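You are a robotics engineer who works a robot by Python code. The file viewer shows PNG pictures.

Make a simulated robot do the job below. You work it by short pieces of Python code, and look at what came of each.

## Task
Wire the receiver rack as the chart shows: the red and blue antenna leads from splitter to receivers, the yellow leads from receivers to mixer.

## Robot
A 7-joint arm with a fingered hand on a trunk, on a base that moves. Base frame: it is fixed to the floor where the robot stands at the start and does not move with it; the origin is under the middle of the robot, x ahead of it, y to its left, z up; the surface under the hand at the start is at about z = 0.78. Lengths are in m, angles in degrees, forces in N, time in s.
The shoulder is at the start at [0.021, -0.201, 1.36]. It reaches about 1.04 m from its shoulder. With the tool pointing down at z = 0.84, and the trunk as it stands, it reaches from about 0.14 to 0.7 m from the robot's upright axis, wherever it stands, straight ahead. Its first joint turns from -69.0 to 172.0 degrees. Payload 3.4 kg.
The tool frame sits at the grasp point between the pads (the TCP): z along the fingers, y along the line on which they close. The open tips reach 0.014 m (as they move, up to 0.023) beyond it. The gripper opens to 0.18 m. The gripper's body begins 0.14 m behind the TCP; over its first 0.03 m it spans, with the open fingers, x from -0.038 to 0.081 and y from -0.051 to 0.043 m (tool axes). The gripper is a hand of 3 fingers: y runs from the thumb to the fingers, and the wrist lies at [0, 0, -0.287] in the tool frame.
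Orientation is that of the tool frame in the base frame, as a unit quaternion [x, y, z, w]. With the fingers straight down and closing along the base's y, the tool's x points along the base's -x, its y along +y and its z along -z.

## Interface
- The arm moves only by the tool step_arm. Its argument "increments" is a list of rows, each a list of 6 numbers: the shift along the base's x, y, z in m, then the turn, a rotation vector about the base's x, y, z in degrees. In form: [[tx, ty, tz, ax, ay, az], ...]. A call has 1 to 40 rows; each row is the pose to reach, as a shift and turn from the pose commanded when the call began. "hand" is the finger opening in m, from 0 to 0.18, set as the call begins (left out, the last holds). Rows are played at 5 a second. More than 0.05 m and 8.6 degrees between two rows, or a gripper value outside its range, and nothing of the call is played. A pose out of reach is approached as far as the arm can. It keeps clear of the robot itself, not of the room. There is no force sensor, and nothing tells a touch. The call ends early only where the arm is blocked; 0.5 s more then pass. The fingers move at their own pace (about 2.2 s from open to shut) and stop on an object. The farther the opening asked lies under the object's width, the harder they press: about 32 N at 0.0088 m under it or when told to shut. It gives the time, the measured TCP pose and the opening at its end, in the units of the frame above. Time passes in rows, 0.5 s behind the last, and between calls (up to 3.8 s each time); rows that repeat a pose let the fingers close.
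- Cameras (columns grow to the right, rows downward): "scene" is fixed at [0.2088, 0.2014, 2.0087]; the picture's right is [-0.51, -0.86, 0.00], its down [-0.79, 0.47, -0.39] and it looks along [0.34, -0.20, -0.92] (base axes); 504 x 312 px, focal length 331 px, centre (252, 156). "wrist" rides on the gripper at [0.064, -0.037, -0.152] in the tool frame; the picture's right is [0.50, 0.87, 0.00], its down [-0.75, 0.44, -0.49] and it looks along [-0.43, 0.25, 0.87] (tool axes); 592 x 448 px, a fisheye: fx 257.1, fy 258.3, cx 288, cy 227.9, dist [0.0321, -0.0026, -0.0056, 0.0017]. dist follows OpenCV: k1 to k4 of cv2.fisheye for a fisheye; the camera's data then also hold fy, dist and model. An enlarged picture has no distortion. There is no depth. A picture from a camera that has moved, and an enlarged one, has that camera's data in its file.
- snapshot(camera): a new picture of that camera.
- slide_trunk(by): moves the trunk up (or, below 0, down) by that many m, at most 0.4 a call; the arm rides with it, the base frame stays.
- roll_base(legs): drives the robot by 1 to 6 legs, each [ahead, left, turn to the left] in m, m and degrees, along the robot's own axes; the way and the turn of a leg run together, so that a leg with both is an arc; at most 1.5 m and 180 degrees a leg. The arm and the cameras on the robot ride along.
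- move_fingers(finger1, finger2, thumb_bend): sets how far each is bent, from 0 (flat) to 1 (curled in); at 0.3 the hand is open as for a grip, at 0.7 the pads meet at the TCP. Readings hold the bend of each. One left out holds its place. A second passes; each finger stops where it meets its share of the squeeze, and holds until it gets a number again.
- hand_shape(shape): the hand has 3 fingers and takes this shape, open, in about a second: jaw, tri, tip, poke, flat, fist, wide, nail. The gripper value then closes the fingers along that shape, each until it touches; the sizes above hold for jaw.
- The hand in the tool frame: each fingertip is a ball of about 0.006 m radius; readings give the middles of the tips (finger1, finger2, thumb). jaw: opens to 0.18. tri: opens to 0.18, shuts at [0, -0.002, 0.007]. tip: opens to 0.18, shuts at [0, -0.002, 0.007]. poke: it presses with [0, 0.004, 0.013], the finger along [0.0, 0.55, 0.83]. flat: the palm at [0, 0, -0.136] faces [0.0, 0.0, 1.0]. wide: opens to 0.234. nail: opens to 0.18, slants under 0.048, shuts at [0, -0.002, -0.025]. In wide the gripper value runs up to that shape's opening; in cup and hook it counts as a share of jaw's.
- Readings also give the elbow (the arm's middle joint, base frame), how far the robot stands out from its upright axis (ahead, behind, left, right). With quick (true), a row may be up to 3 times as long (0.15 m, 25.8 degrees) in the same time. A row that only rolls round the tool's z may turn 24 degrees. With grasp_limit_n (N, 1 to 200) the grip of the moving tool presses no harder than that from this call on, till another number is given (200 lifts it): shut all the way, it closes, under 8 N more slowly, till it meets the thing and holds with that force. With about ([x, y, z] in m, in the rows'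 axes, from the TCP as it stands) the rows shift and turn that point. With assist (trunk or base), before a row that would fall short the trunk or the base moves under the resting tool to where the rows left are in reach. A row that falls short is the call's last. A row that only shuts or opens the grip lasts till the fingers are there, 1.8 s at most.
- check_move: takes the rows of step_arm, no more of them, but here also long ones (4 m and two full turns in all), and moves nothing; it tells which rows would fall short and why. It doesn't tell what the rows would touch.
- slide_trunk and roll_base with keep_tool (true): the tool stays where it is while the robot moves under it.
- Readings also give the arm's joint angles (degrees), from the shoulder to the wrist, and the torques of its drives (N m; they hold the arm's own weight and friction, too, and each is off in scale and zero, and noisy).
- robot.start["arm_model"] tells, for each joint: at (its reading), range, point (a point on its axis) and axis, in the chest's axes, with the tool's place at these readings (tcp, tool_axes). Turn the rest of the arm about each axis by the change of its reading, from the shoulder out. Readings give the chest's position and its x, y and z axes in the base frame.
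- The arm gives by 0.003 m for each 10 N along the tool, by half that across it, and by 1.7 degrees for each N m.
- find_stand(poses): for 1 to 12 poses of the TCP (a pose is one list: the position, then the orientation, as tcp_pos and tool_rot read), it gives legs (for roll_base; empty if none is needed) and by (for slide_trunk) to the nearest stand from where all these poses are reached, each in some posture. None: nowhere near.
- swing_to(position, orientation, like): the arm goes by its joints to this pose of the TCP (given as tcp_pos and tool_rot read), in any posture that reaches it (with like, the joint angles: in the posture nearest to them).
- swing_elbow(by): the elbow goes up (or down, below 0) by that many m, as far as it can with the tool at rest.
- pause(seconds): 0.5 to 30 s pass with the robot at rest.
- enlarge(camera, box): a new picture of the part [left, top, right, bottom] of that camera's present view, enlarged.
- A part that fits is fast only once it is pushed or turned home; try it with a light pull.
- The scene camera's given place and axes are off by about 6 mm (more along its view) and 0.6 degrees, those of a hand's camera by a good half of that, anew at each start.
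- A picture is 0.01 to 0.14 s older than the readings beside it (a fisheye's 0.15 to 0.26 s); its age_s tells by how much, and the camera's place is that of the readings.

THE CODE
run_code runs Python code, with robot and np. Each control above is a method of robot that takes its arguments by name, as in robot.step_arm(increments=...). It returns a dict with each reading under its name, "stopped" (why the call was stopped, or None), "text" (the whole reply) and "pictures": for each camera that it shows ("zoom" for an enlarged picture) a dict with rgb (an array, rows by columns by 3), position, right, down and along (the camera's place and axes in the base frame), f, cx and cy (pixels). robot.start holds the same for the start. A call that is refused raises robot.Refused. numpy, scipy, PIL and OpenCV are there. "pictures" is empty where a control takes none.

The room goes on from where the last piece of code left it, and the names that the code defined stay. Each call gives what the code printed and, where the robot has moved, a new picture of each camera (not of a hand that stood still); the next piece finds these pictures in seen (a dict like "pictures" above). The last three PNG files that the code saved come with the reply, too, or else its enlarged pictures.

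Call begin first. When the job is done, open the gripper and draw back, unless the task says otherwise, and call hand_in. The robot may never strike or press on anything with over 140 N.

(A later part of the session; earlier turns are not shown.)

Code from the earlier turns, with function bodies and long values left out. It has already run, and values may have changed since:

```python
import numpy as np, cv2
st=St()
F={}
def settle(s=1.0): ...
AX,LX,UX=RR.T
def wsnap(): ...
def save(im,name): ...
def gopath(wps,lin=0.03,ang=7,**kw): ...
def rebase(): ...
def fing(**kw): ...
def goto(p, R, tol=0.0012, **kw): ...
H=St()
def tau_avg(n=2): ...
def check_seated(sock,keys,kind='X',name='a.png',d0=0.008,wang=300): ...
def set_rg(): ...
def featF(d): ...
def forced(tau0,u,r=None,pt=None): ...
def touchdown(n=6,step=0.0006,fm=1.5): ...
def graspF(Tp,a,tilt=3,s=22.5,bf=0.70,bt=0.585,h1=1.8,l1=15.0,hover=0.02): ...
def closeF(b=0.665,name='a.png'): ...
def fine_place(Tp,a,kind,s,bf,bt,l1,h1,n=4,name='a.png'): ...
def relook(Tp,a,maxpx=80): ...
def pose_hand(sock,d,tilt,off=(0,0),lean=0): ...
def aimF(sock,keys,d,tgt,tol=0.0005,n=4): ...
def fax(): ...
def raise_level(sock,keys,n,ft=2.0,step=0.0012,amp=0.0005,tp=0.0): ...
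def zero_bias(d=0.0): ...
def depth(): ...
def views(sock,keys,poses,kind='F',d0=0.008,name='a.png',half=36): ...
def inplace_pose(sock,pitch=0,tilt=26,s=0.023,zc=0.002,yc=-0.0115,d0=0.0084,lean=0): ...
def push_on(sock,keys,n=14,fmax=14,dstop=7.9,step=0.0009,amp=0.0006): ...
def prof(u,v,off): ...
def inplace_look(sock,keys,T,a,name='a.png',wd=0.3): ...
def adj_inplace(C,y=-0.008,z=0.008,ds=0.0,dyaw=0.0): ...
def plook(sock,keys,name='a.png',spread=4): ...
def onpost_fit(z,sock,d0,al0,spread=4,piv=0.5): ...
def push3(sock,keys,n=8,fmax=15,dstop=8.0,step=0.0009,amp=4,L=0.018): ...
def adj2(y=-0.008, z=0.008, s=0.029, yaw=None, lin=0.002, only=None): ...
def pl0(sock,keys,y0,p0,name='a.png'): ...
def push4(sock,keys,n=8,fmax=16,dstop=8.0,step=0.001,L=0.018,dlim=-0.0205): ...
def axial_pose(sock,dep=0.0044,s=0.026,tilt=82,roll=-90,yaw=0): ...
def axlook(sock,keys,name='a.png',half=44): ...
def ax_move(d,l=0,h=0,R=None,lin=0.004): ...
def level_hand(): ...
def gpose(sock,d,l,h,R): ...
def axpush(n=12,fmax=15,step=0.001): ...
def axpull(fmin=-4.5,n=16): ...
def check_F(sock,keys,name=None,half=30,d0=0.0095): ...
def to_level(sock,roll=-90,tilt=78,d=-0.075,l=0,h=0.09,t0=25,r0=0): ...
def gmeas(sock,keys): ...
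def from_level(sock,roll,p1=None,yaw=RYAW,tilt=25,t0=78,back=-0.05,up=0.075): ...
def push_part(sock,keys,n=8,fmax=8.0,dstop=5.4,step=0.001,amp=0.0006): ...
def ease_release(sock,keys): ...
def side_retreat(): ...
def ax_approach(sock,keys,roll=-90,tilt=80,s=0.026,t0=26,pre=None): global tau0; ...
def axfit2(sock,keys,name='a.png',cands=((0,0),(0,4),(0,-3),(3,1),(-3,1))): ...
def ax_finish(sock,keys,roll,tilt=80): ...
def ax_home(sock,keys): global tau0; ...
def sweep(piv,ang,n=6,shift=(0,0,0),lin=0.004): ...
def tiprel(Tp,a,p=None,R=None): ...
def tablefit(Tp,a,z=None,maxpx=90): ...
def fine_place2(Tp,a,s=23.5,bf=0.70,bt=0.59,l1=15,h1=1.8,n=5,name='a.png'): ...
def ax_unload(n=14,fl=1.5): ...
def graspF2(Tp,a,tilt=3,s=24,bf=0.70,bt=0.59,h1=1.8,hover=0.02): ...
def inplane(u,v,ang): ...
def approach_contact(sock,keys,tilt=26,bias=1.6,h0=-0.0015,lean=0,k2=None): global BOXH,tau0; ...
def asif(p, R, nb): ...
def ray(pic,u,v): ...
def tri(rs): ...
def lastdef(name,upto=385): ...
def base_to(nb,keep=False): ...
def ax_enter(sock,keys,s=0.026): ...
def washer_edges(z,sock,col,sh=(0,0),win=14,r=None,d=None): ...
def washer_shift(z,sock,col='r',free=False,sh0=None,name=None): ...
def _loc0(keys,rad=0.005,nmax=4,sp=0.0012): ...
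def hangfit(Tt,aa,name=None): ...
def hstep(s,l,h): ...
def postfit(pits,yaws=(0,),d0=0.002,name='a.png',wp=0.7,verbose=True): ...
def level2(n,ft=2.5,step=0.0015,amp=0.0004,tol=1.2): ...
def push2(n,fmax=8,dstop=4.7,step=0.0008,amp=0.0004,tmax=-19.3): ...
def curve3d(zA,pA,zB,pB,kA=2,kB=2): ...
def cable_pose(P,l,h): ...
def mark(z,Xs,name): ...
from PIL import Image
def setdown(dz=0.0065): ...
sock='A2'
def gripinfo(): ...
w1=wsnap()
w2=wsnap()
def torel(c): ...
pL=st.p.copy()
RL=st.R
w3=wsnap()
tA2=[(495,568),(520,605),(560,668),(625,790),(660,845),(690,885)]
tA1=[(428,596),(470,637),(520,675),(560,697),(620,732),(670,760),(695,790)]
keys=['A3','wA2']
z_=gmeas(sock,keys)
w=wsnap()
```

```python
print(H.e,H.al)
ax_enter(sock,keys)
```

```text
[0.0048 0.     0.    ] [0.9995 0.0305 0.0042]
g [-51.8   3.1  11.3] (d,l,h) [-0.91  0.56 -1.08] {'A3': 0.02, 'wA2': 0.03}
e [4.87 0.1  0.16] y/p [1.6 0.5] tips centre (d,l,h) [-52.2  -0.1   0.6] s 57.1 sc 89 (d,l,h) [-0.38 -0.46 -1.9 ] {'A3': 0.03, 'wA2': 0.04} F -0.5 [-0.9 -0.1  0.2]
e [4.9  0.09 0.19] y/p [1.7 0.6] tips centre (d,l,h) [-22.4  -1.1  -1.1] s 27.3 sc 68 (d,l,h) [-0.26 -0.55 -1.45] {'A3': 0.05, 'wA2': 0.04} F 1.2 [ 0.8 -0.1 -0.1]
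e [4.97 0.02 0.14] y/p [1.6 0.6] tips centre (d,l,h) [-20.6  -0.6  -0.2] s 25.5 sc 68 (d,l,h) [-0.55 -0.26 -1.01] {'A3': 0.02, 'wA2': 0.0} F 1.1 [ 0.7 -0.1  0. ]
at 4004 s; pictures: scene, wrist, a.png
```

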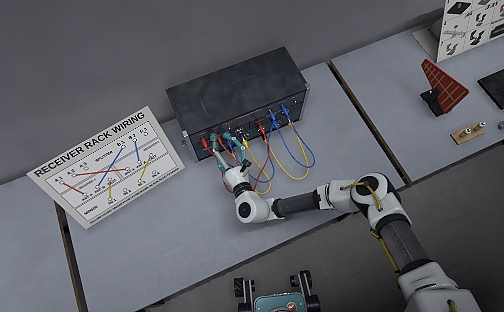

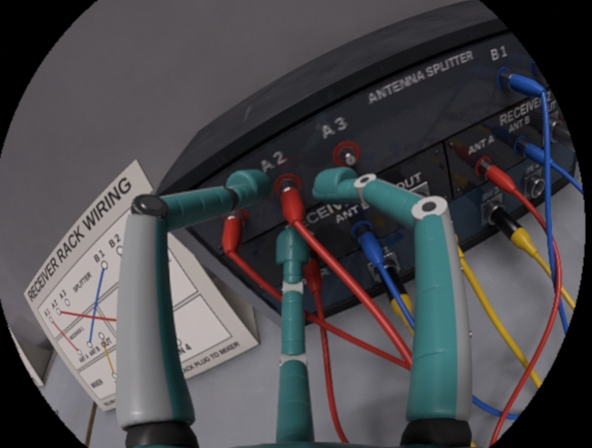

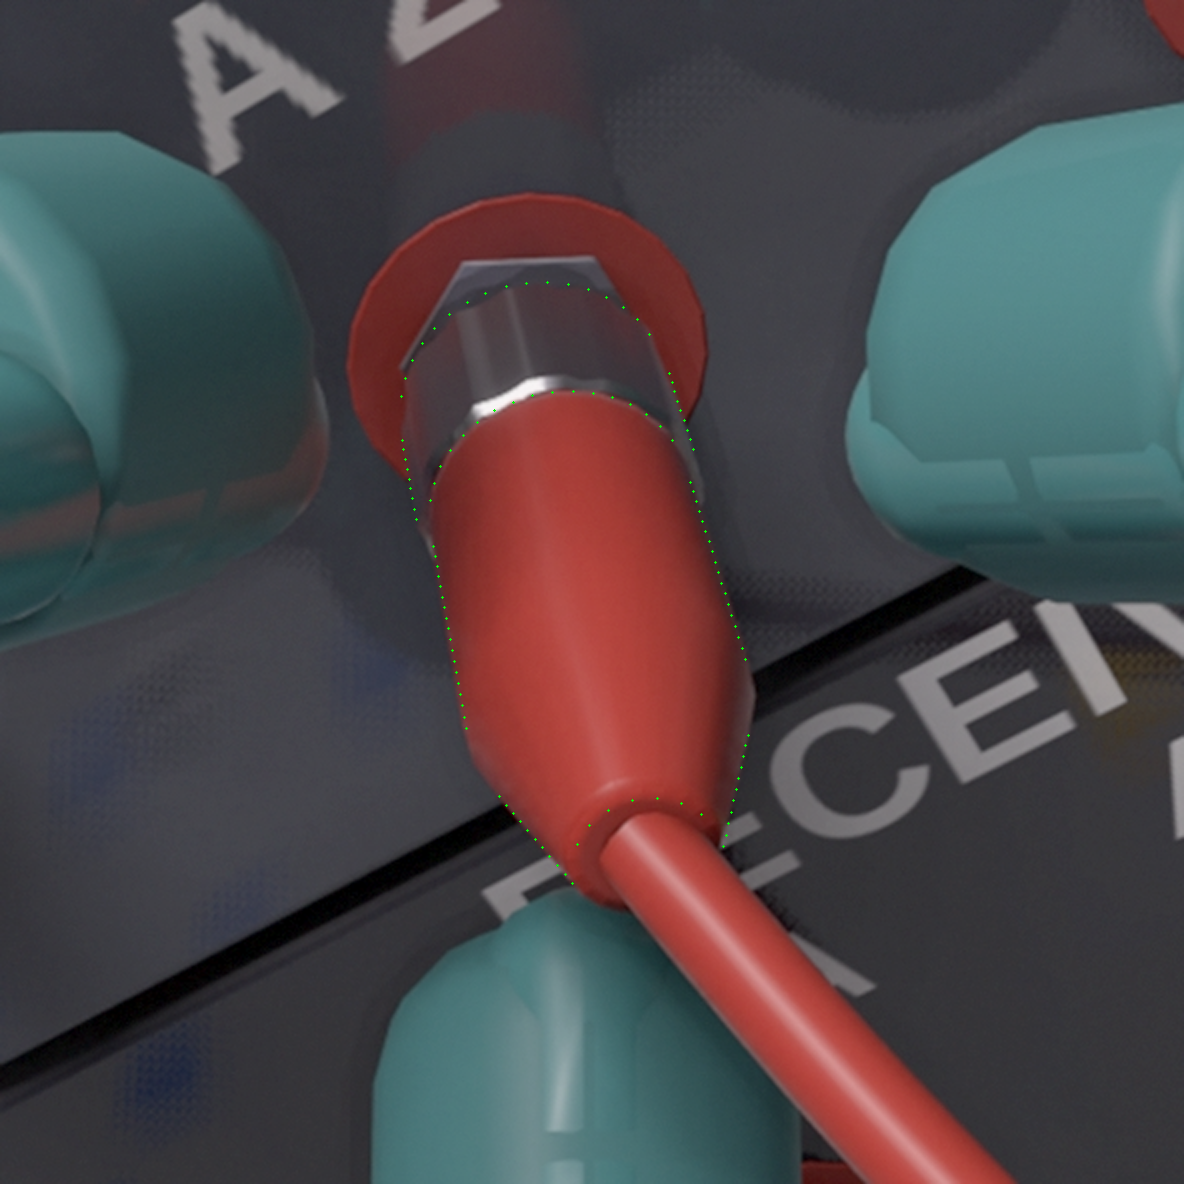

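```python
ax_home(sock,keys)
```

```text
bend [0.66, 0.66, 0.65] gap 0.012 tips [[13.5, 7.6, 6.7], [-13.1, 7.0, 6.7], [-0.3, -14.6, 7.1]]
bend [0.68, 0.68, 0.69] gap 0.0046 tips [[8.9, 6.3, 7.8], [-7.8, 5.4, 8.0], [-0.4, -10.6, 8.2]]
e [4.9  0.17 0.18] y/p [2.3 1. ] g [-21.6  -0.3   0.6] s 26.4 sc [43, 40, 16] F 3.9 [ 2.2 -0.9 -1.2]
push g:F/fv -21.3:4.6/2.4 -21.1:7.6/4.9 -20.0:9.1/8.4 -19.1:7.9/7.3 -18.1:9.2/8.2 -17.5:10.1/10.5 -16.9:11.5/12.9 -16.9:11.8/12.9 -14.0:9.6/9.3 -14.1:9.1/7.8 -13.7:12.5/13.2 -12.5:14.6/15.1 -12.4:14.6/15.1 -12.2:16.1/16.5 [16.5 -0.1 -0.8] [  8.7   6.5   6.9  -8.1   5.    7.   -0.3 -12.6   8.3]
e [ 9.62 -0.1  -0.17] y/p [-0.8 -2.9] g [-13.2   0.2  -0.6] s 22.8 sc [15, 11, 26] F 16.3 [16.5 -0.1 -0.8]
at 4021 s; pictures: scene, wrist, a.png
```

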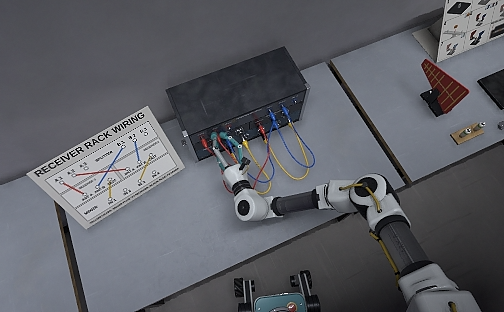

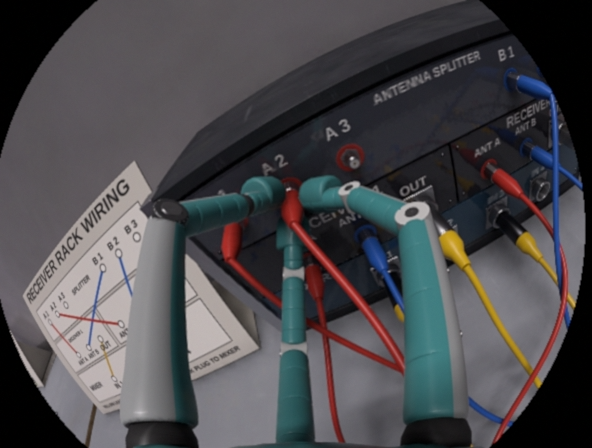

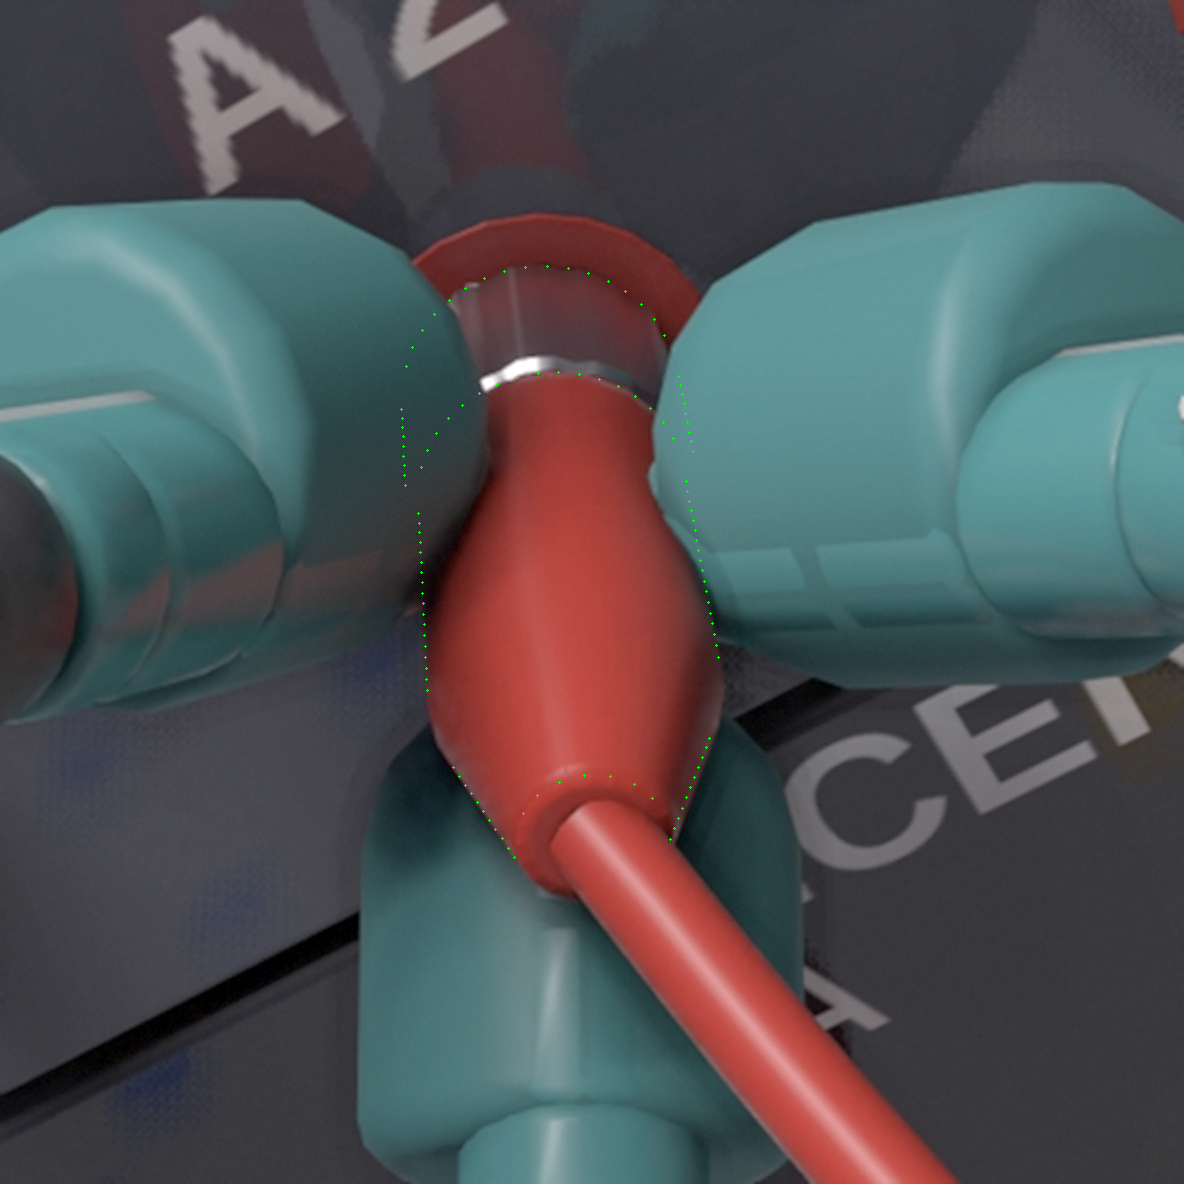

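```python
axpush(n=3,fmax=18.5); ax_unload()
fing(finger1=0.63,finger2=0.63,thumb_bend=0.63); settle(0.5)
H.e=np.array([0.010,0,0]); H.al=np.array([1.,0,0]); axlook(sock,keys)
```

```text
push g:F/fv -12.5:17.2/19.1 [19.1  0.5 -1. ] [  8.7   6.5   6.9  -7.2   4.4   6.3  -0.2 -10.8   8. ]
unload -12.8:15.5/14.6 -12.7:12.0/12.4 -12.6:7.8/5.5 -12.9:5.6/3.7 -12.6:4.4/1.2
bend [0.63, 0.63, 0.62] gap 0.0242 tips [[19.3, 12.5, 7.3], [-19.3, 10.2, 6.9], [0.6, -22.7, 6.7]]
e [10.41  0.01  0.13] y/p [-0.  -0.1] tips centre (d,l,h) [-12.8  -0.3  -0.1] s 23.2 sc 70 (d,l,h) [-1.4  -0.5  -1.16] {'A3': 0.1, 'wA2': 0.08} F 0.2 [-0.3 -0.2 -0. ]
at 4029 s; pictures: scene, wrist, a.png
```

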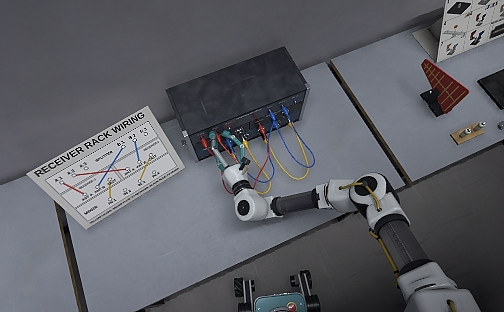

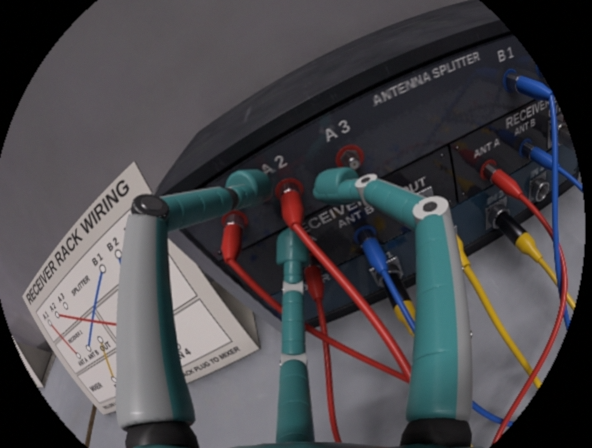

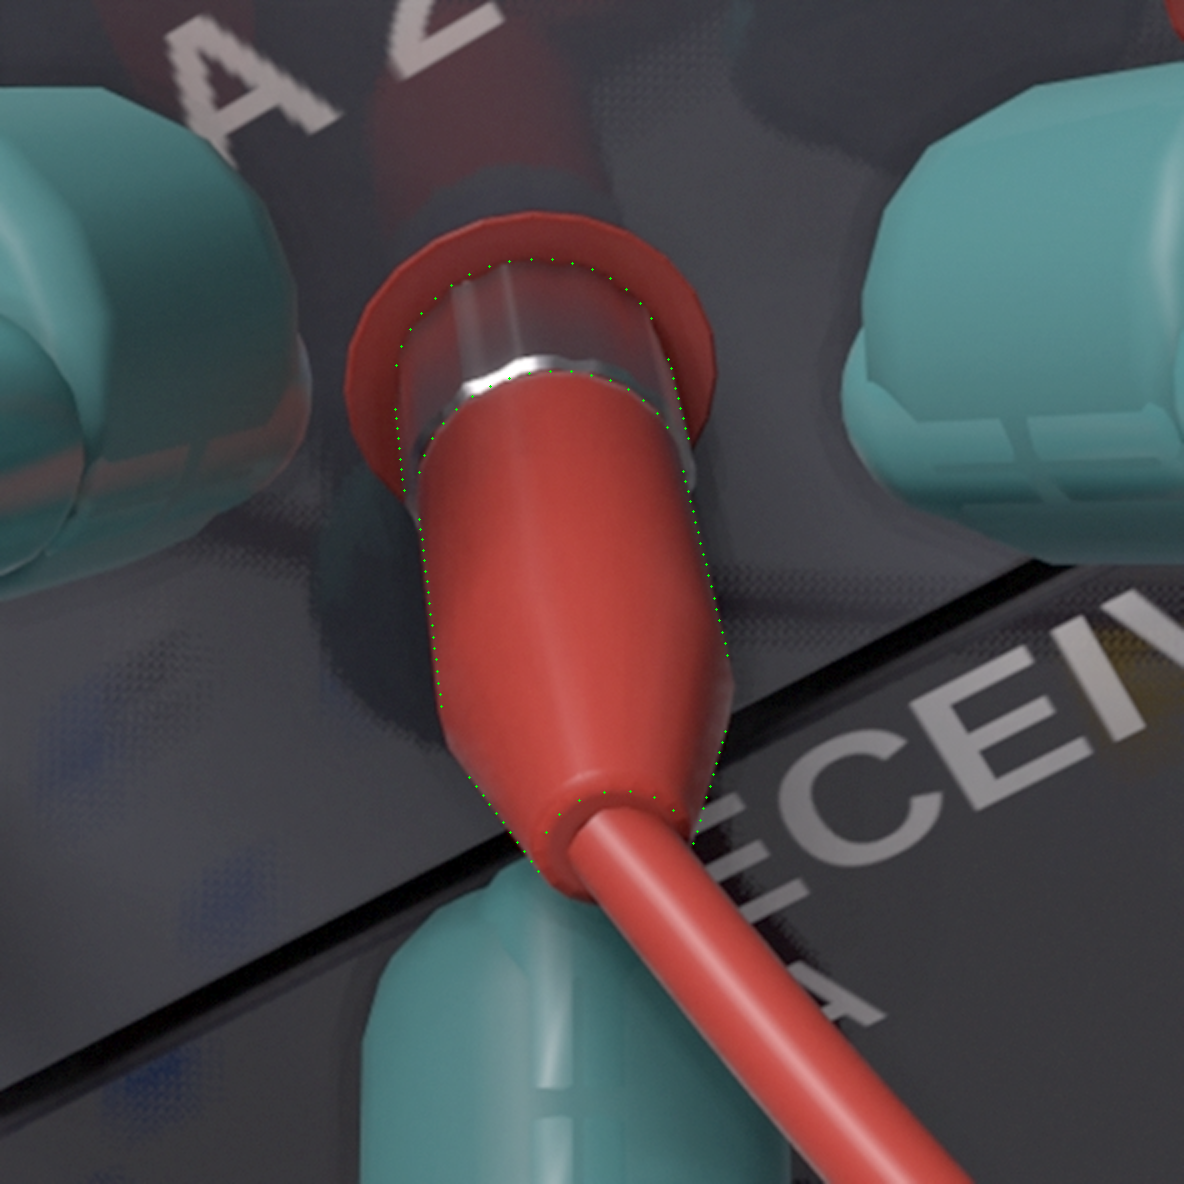

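```python
from_level(sock,-120,p1=F[sock]-AX*0.09+UX*0.085,t0=80)
fing(finger1=0.52,finger2=0.52,thumb_bend=0.50); settle(0.5)
w=wsnap(); save(np.array(Image.fromarray(w['rgb']).resize((1184,896),Image.LANCZOS)),'b.png')
H.col='r'
ims=[check_F(s_,['A3']) for s_ in ('A2','A1','R1A')]
H.col='b'; ims.append(check_F('R1B',['A3']))
save(np.vstack([np.hstack(ims[:2]),np.hstack(ims[2:])]),'a.png')
```

```text
t 4039.4 pos [0.6357 0.0556 1.0457] dp [ 0.6581  0.2316 -0.2176] drot [ 0.   -0.03 -0.  ] gap 0.0237 stop None 
  q [54.0, 2.4, -67.1, 95.7, 31.7, -97.1, -34.8] tau [19.39, -3.88, 5.8, 6.35, -1.05, 0.21, 0.05]
bend [0.52, 0.52, 0.5] gap 0.07 tips [[39.3, 23.3, 7.2], [-40.2, 22.2, 6.8], [-0.1, -51.7, 6.8]]
A2 (d,l,h) [10.44  0.27  0.  ] yaw/pitch [-0.1 -0. ] 87 (d,l,h) [1.69 1.06 1.73] {'A3': 0.04}
A1 (d,l,h) [10.58  0.15  0.17] yaw/pitch [-0.6  1.5] 89 (d,l,h) [1.69 1.06 1.73] {'A3': 0.04}
R1A (d,l,h) [10.32  0.25  0.05] yaw/pitch [-0.4  0.4] 91 (d,l,h) [1.69 1.06 1.73] {'A3': 0.04}
R1B (d,l,h) [9.92 0.44 0.22] yaw/pitch [1.4 2.4] 96 (d,l,h) [1.69 1.06 1.73] {'A3': 0.04}
at 4041 s; pictures: scene, wrist, b.png, a.png
```

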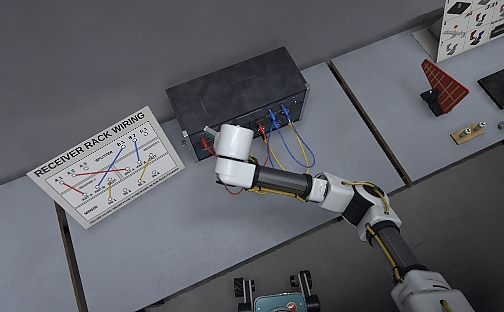

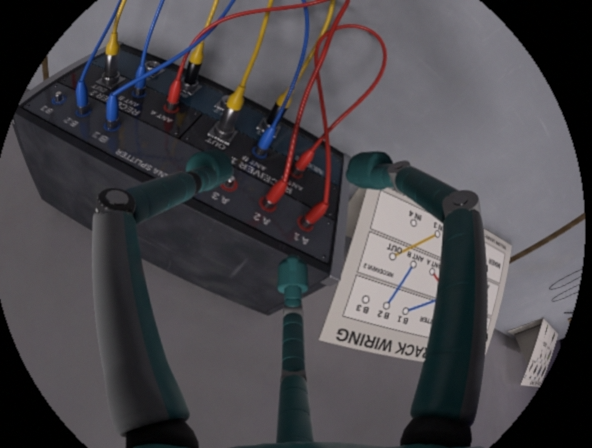

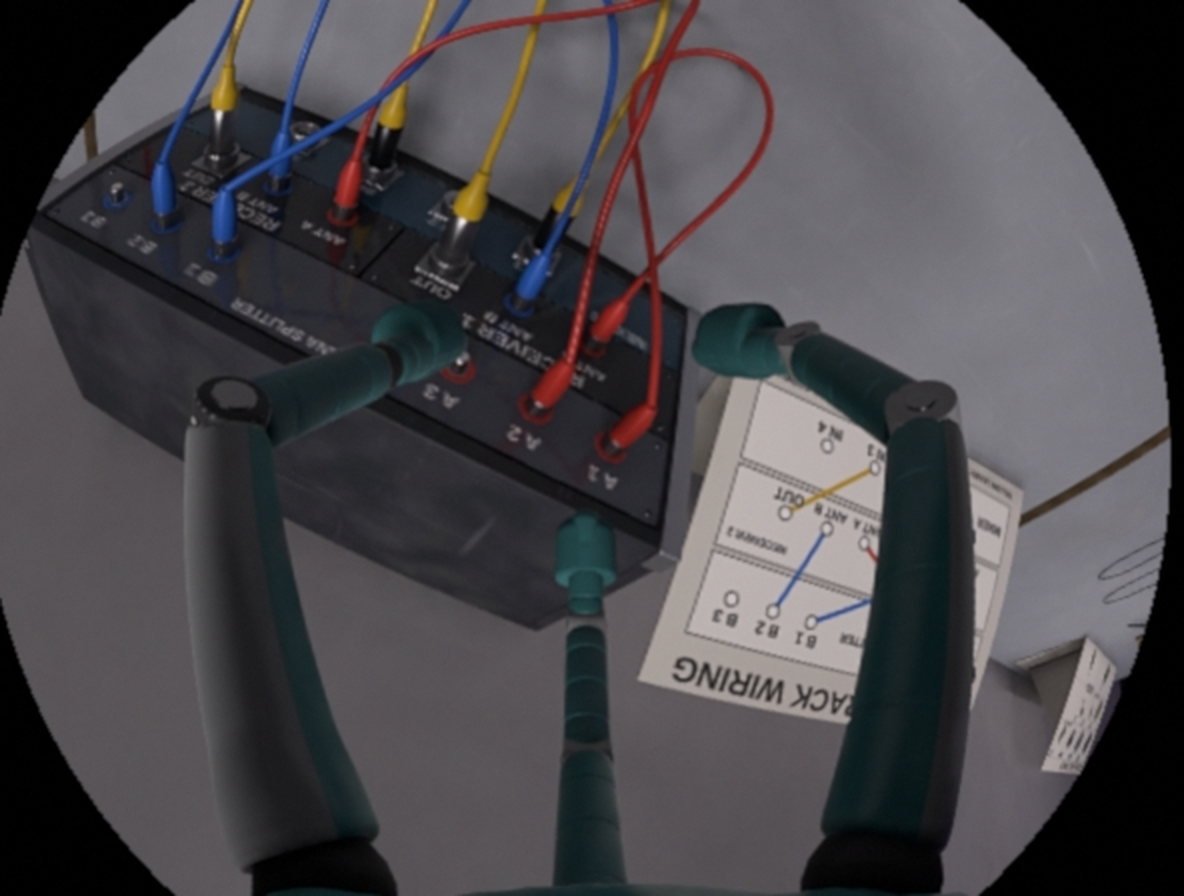

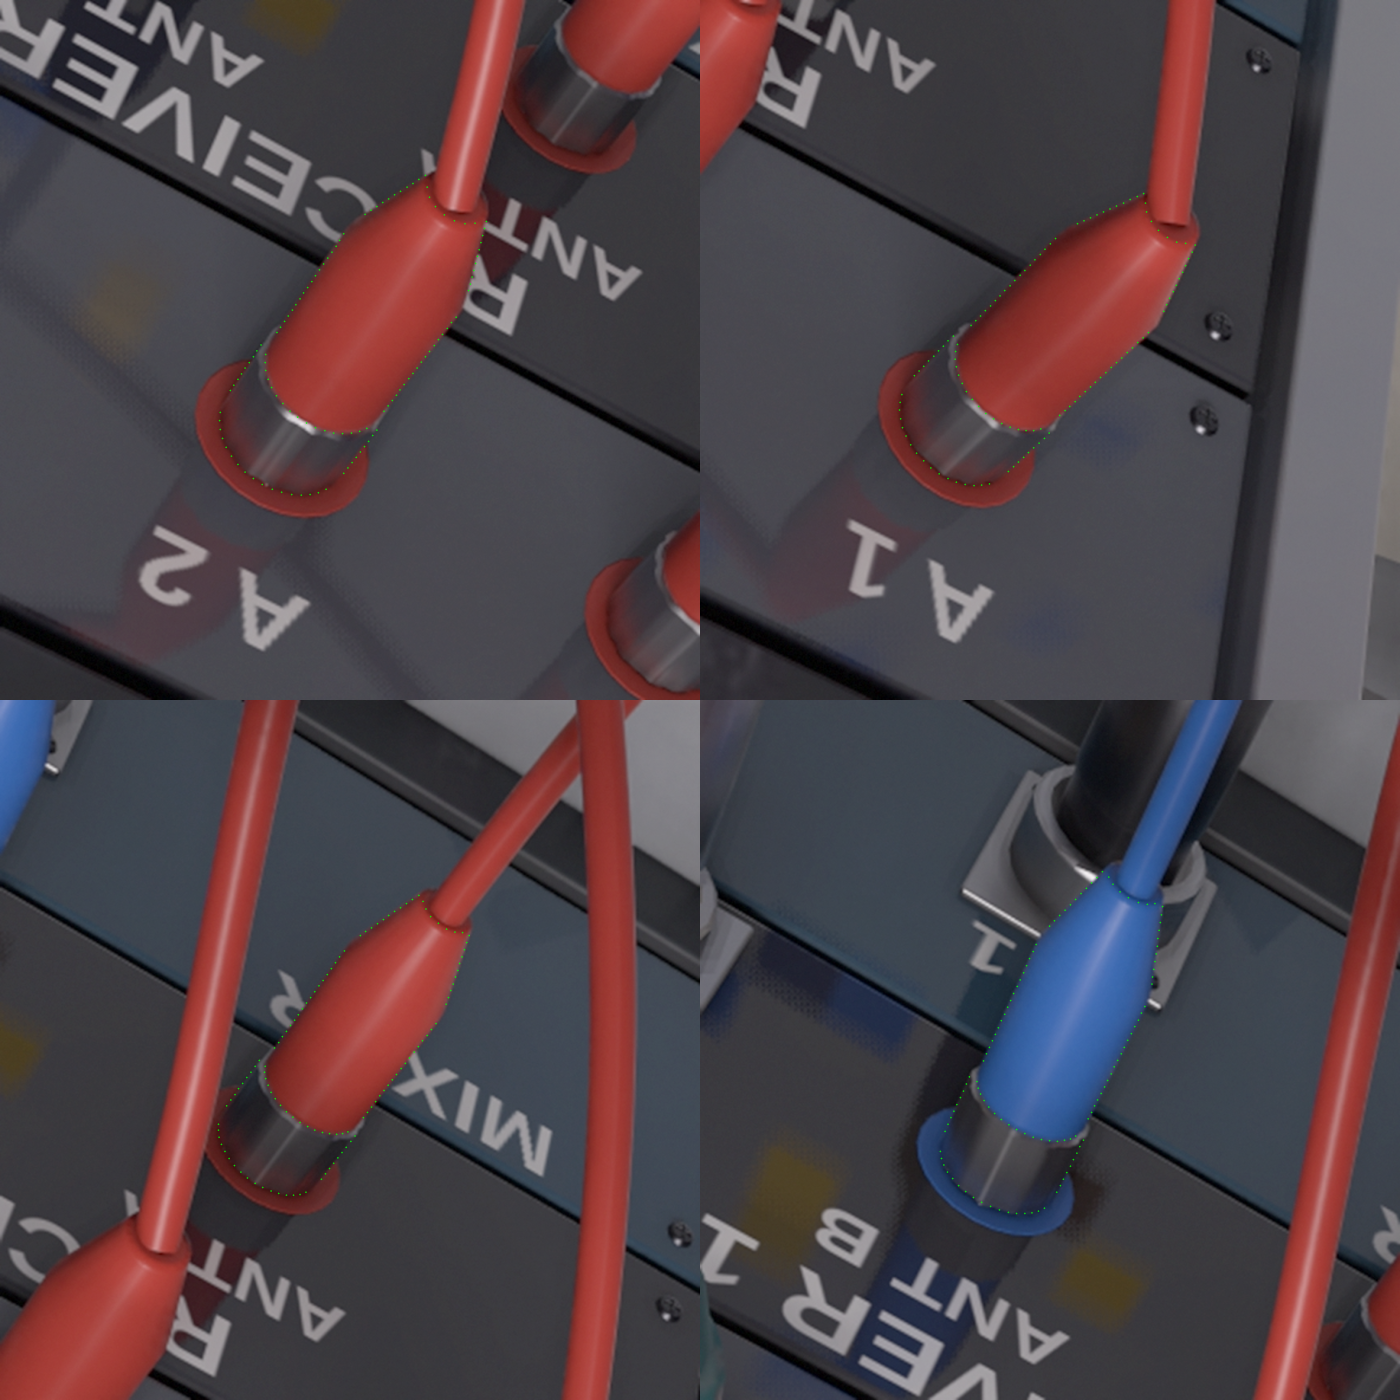

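```python
check_seated('R1O',['A3'],name='c1.png'); check_seated('IN1',['A3'],name='c2.png')
i1=cv2.resize(np.array(Image.open('c1.png')),(700,700),interpolation=cv2.INTER_AREA); i2=cv2.resize(np.array(Image.open('c2.png')),(700,700),interpolation=cv2.INTER_AREA)
save(np.hstack([i1,i2]),'c.png')
p1=F['B1']-AX*0.09+UX*0.085-LX*0.015
gopath([(st.p+UX*0.01,st.R),(p1+UX*0.01,st.R),(p1,st.R)],lin=0.02); settle(1); rebase()
w=wsnap(); save(np.array(Image.fromarray(w['rgb']).resize((1184,896),Image.LANCZOS)),'b.png')
```

```text
  cam corr (d,l,h) [1.69 1.06 1.73] {'A3': 0.04}
  seated fit (d,l,h) [ 8.34  0.54 -0.  ] yaw/pitch [0.1 0. ]
  cam corr (d,l,h) [1.69 1.06 1.73] {'A3': 0.04}
  seated fit (d,l,h) [ 8.41  0.28 -0.  ] yaw/pitch [-0.2  0. ]
at 4045 s; pictures: scene, wrist, c2.png, c.png, b.png
```

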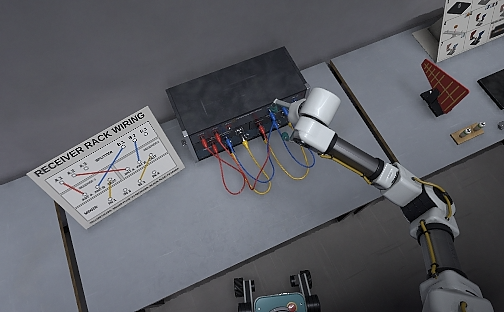

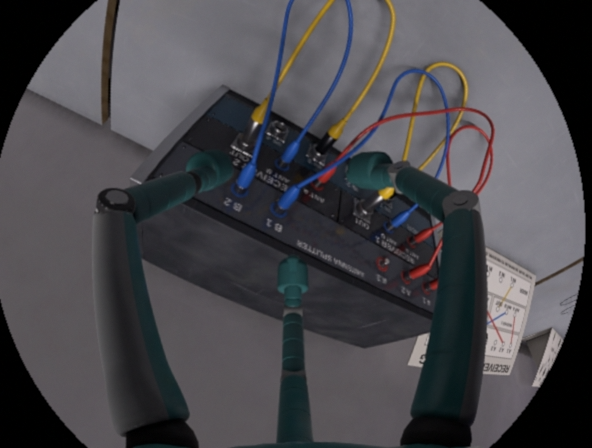

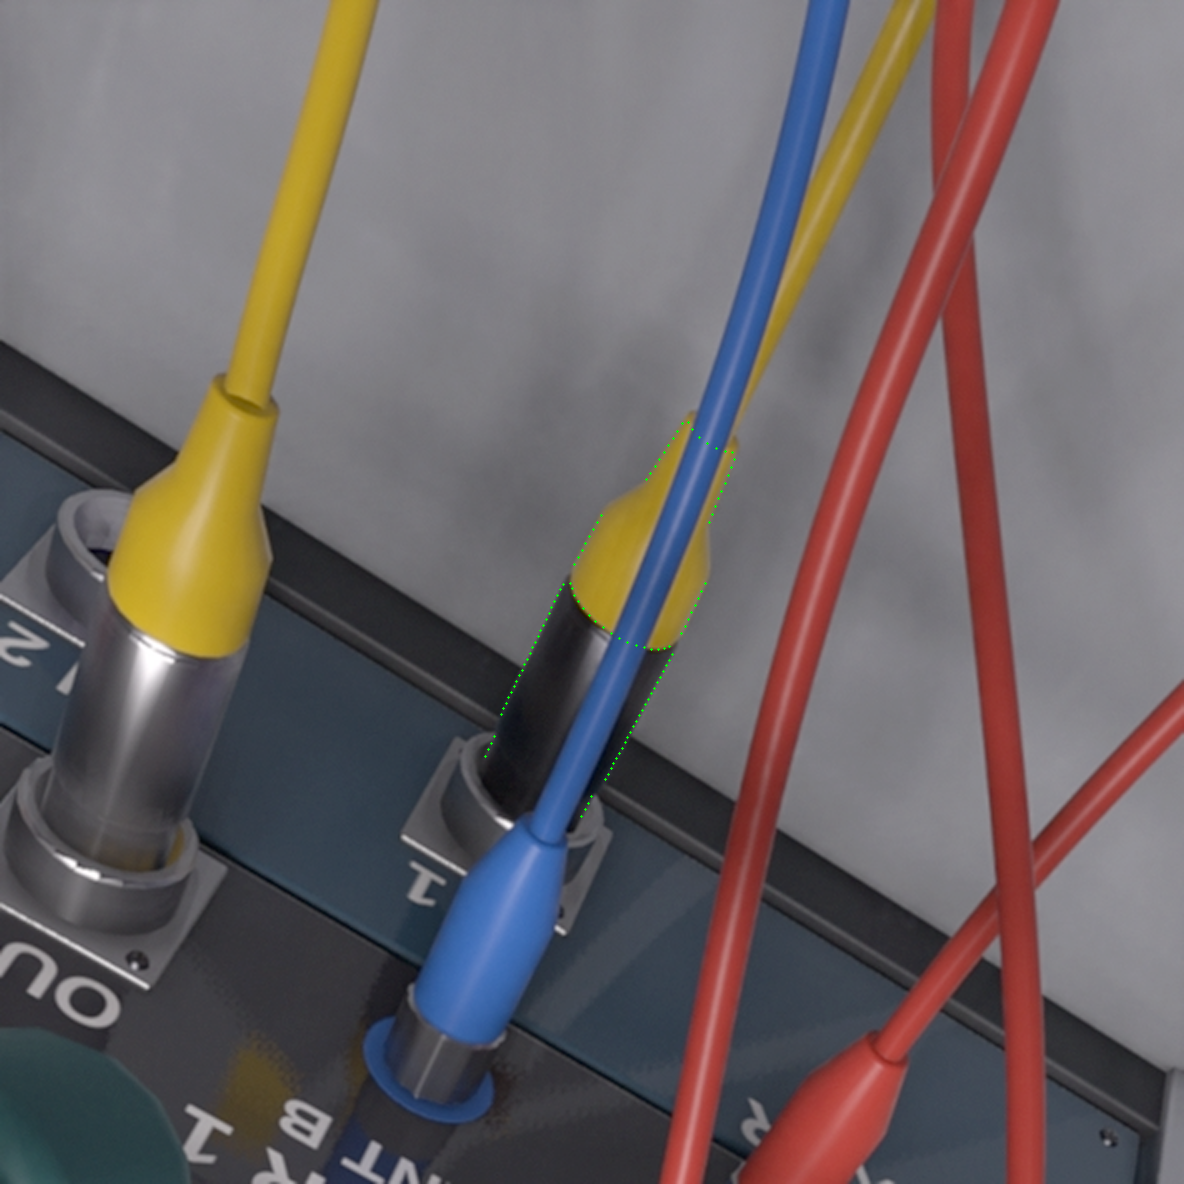

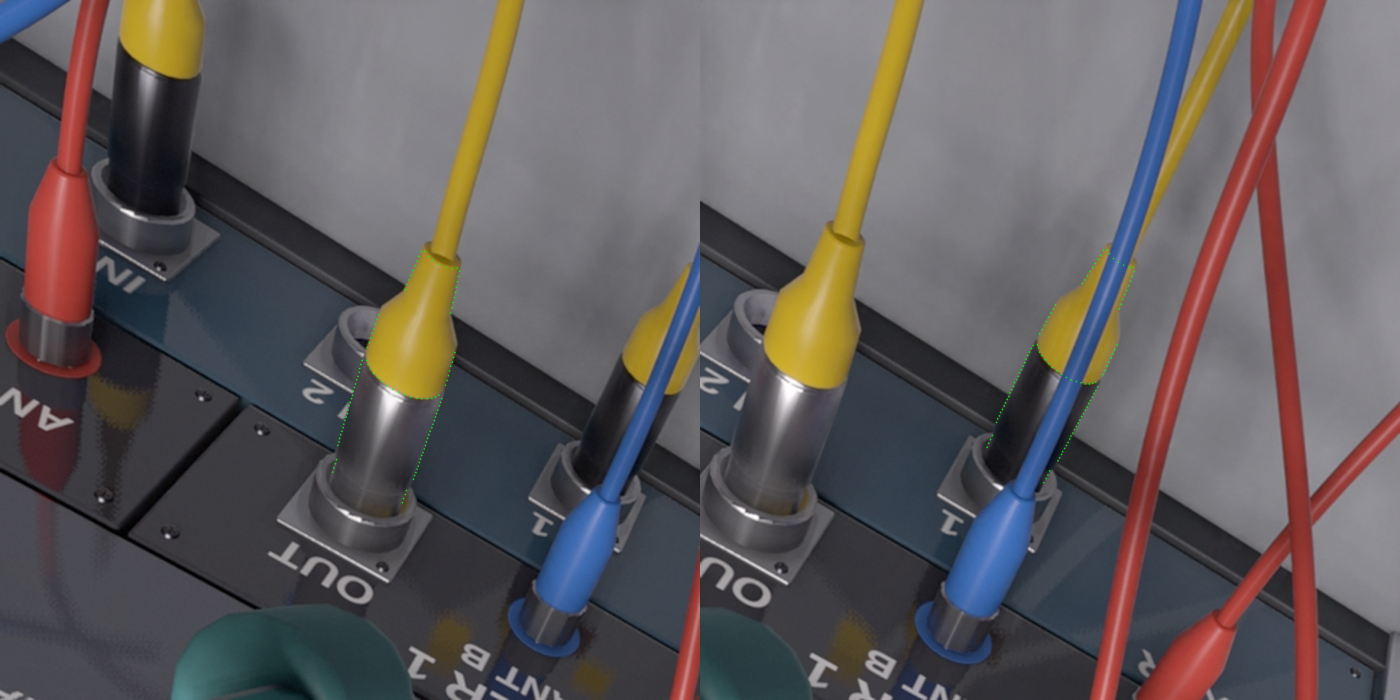

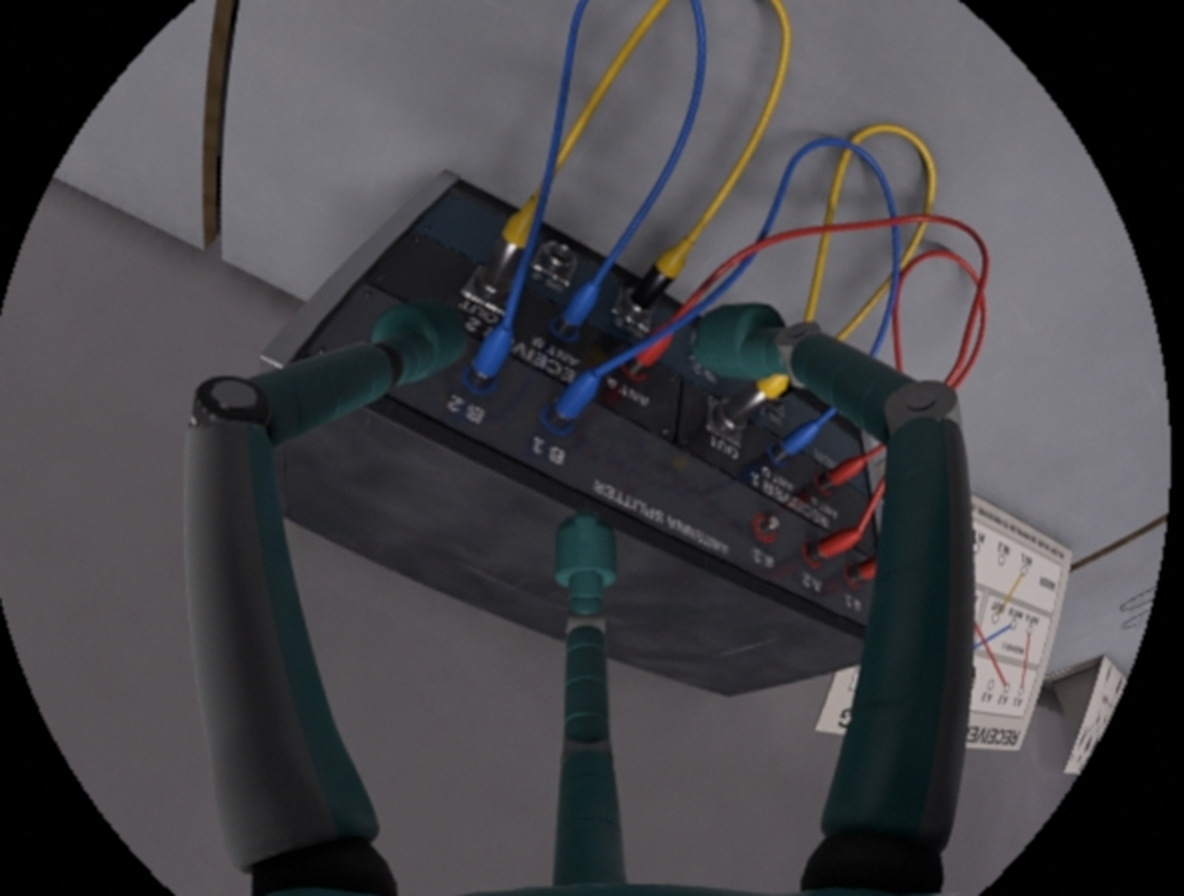

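```python
goto(st.p-LX*0.03,st.R,lin=0.015); rebase()
ks=['B3','A3']
H.col='b'; ims=[check_F(s_,ks) for s_ in ('B1','B2','R2B')]
H.col='r'; ims.append(check_F('R2A',ks))
save(np.vstack([np.hstack(ims[:2]),np.hstack(ims[2:])]),'a.png')
check_seated('R2O',ks,name='c1.png'); check_seated('IN3',ks,name='c2.png')
i1=cv2.resize(np.array(Image.open('c1.png')),(700,700),interpolation=cv2.INTER_AREA); i2=cv2.resize(np.array(Image.open('c2.png')),(700,700),interpolation=cv2.INTER_AREA)
save(np.hstack([i1,i2]),'c.png'); save(np.array(Image.open('a.png')),'a2.png')
```

```text
B1 (d,l,h) [10.56 -0.62  0.24] yaw/pitch [-1.3  3.1] 85 (d,l,h) [ 1.5  -0.71  0.69] {'A3': 0.03}
B2 (d,l,h) [10.53 -0.61  0.07] yaw/pitch [0.7 0.8] 97 (d,l,h) [ 1.5  -0.71  0.69] {'A3': 0.03}
R2B (d,l,h) [10.14 -0.39 -0.  ] yaw/pitch [0.6 0.3] 74 (d,l,h) [ 1.5  -0.71  0.69] {'A3': 0.03}
R2A (d,l,h) [ 9.92 -0.46  0.23] yaw/pitch [-0.4  3.1] 62 (d,l,h) [ 1.5  -0.72  0.69] {'A3': 0.03}
  cam corr (d,l,h) [ 1.5  -0.71  0.69] {'A3': 0.03}
  seated fit (d,l,h) [ 7.98 -0.38  0.  ] yaw/pitch [0.6 0. ]
  cam corr (d,l,h) [ 1.5  -0.71  0.69] {'A3': 0.03}
  seated fit (d,l,h) [ 7.71 -0.39 -0.  ] yaw/pitch [0.3 0. ]
at 4047 s; pictures: scene, wrist, c2.png, c.png, a2.png
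```

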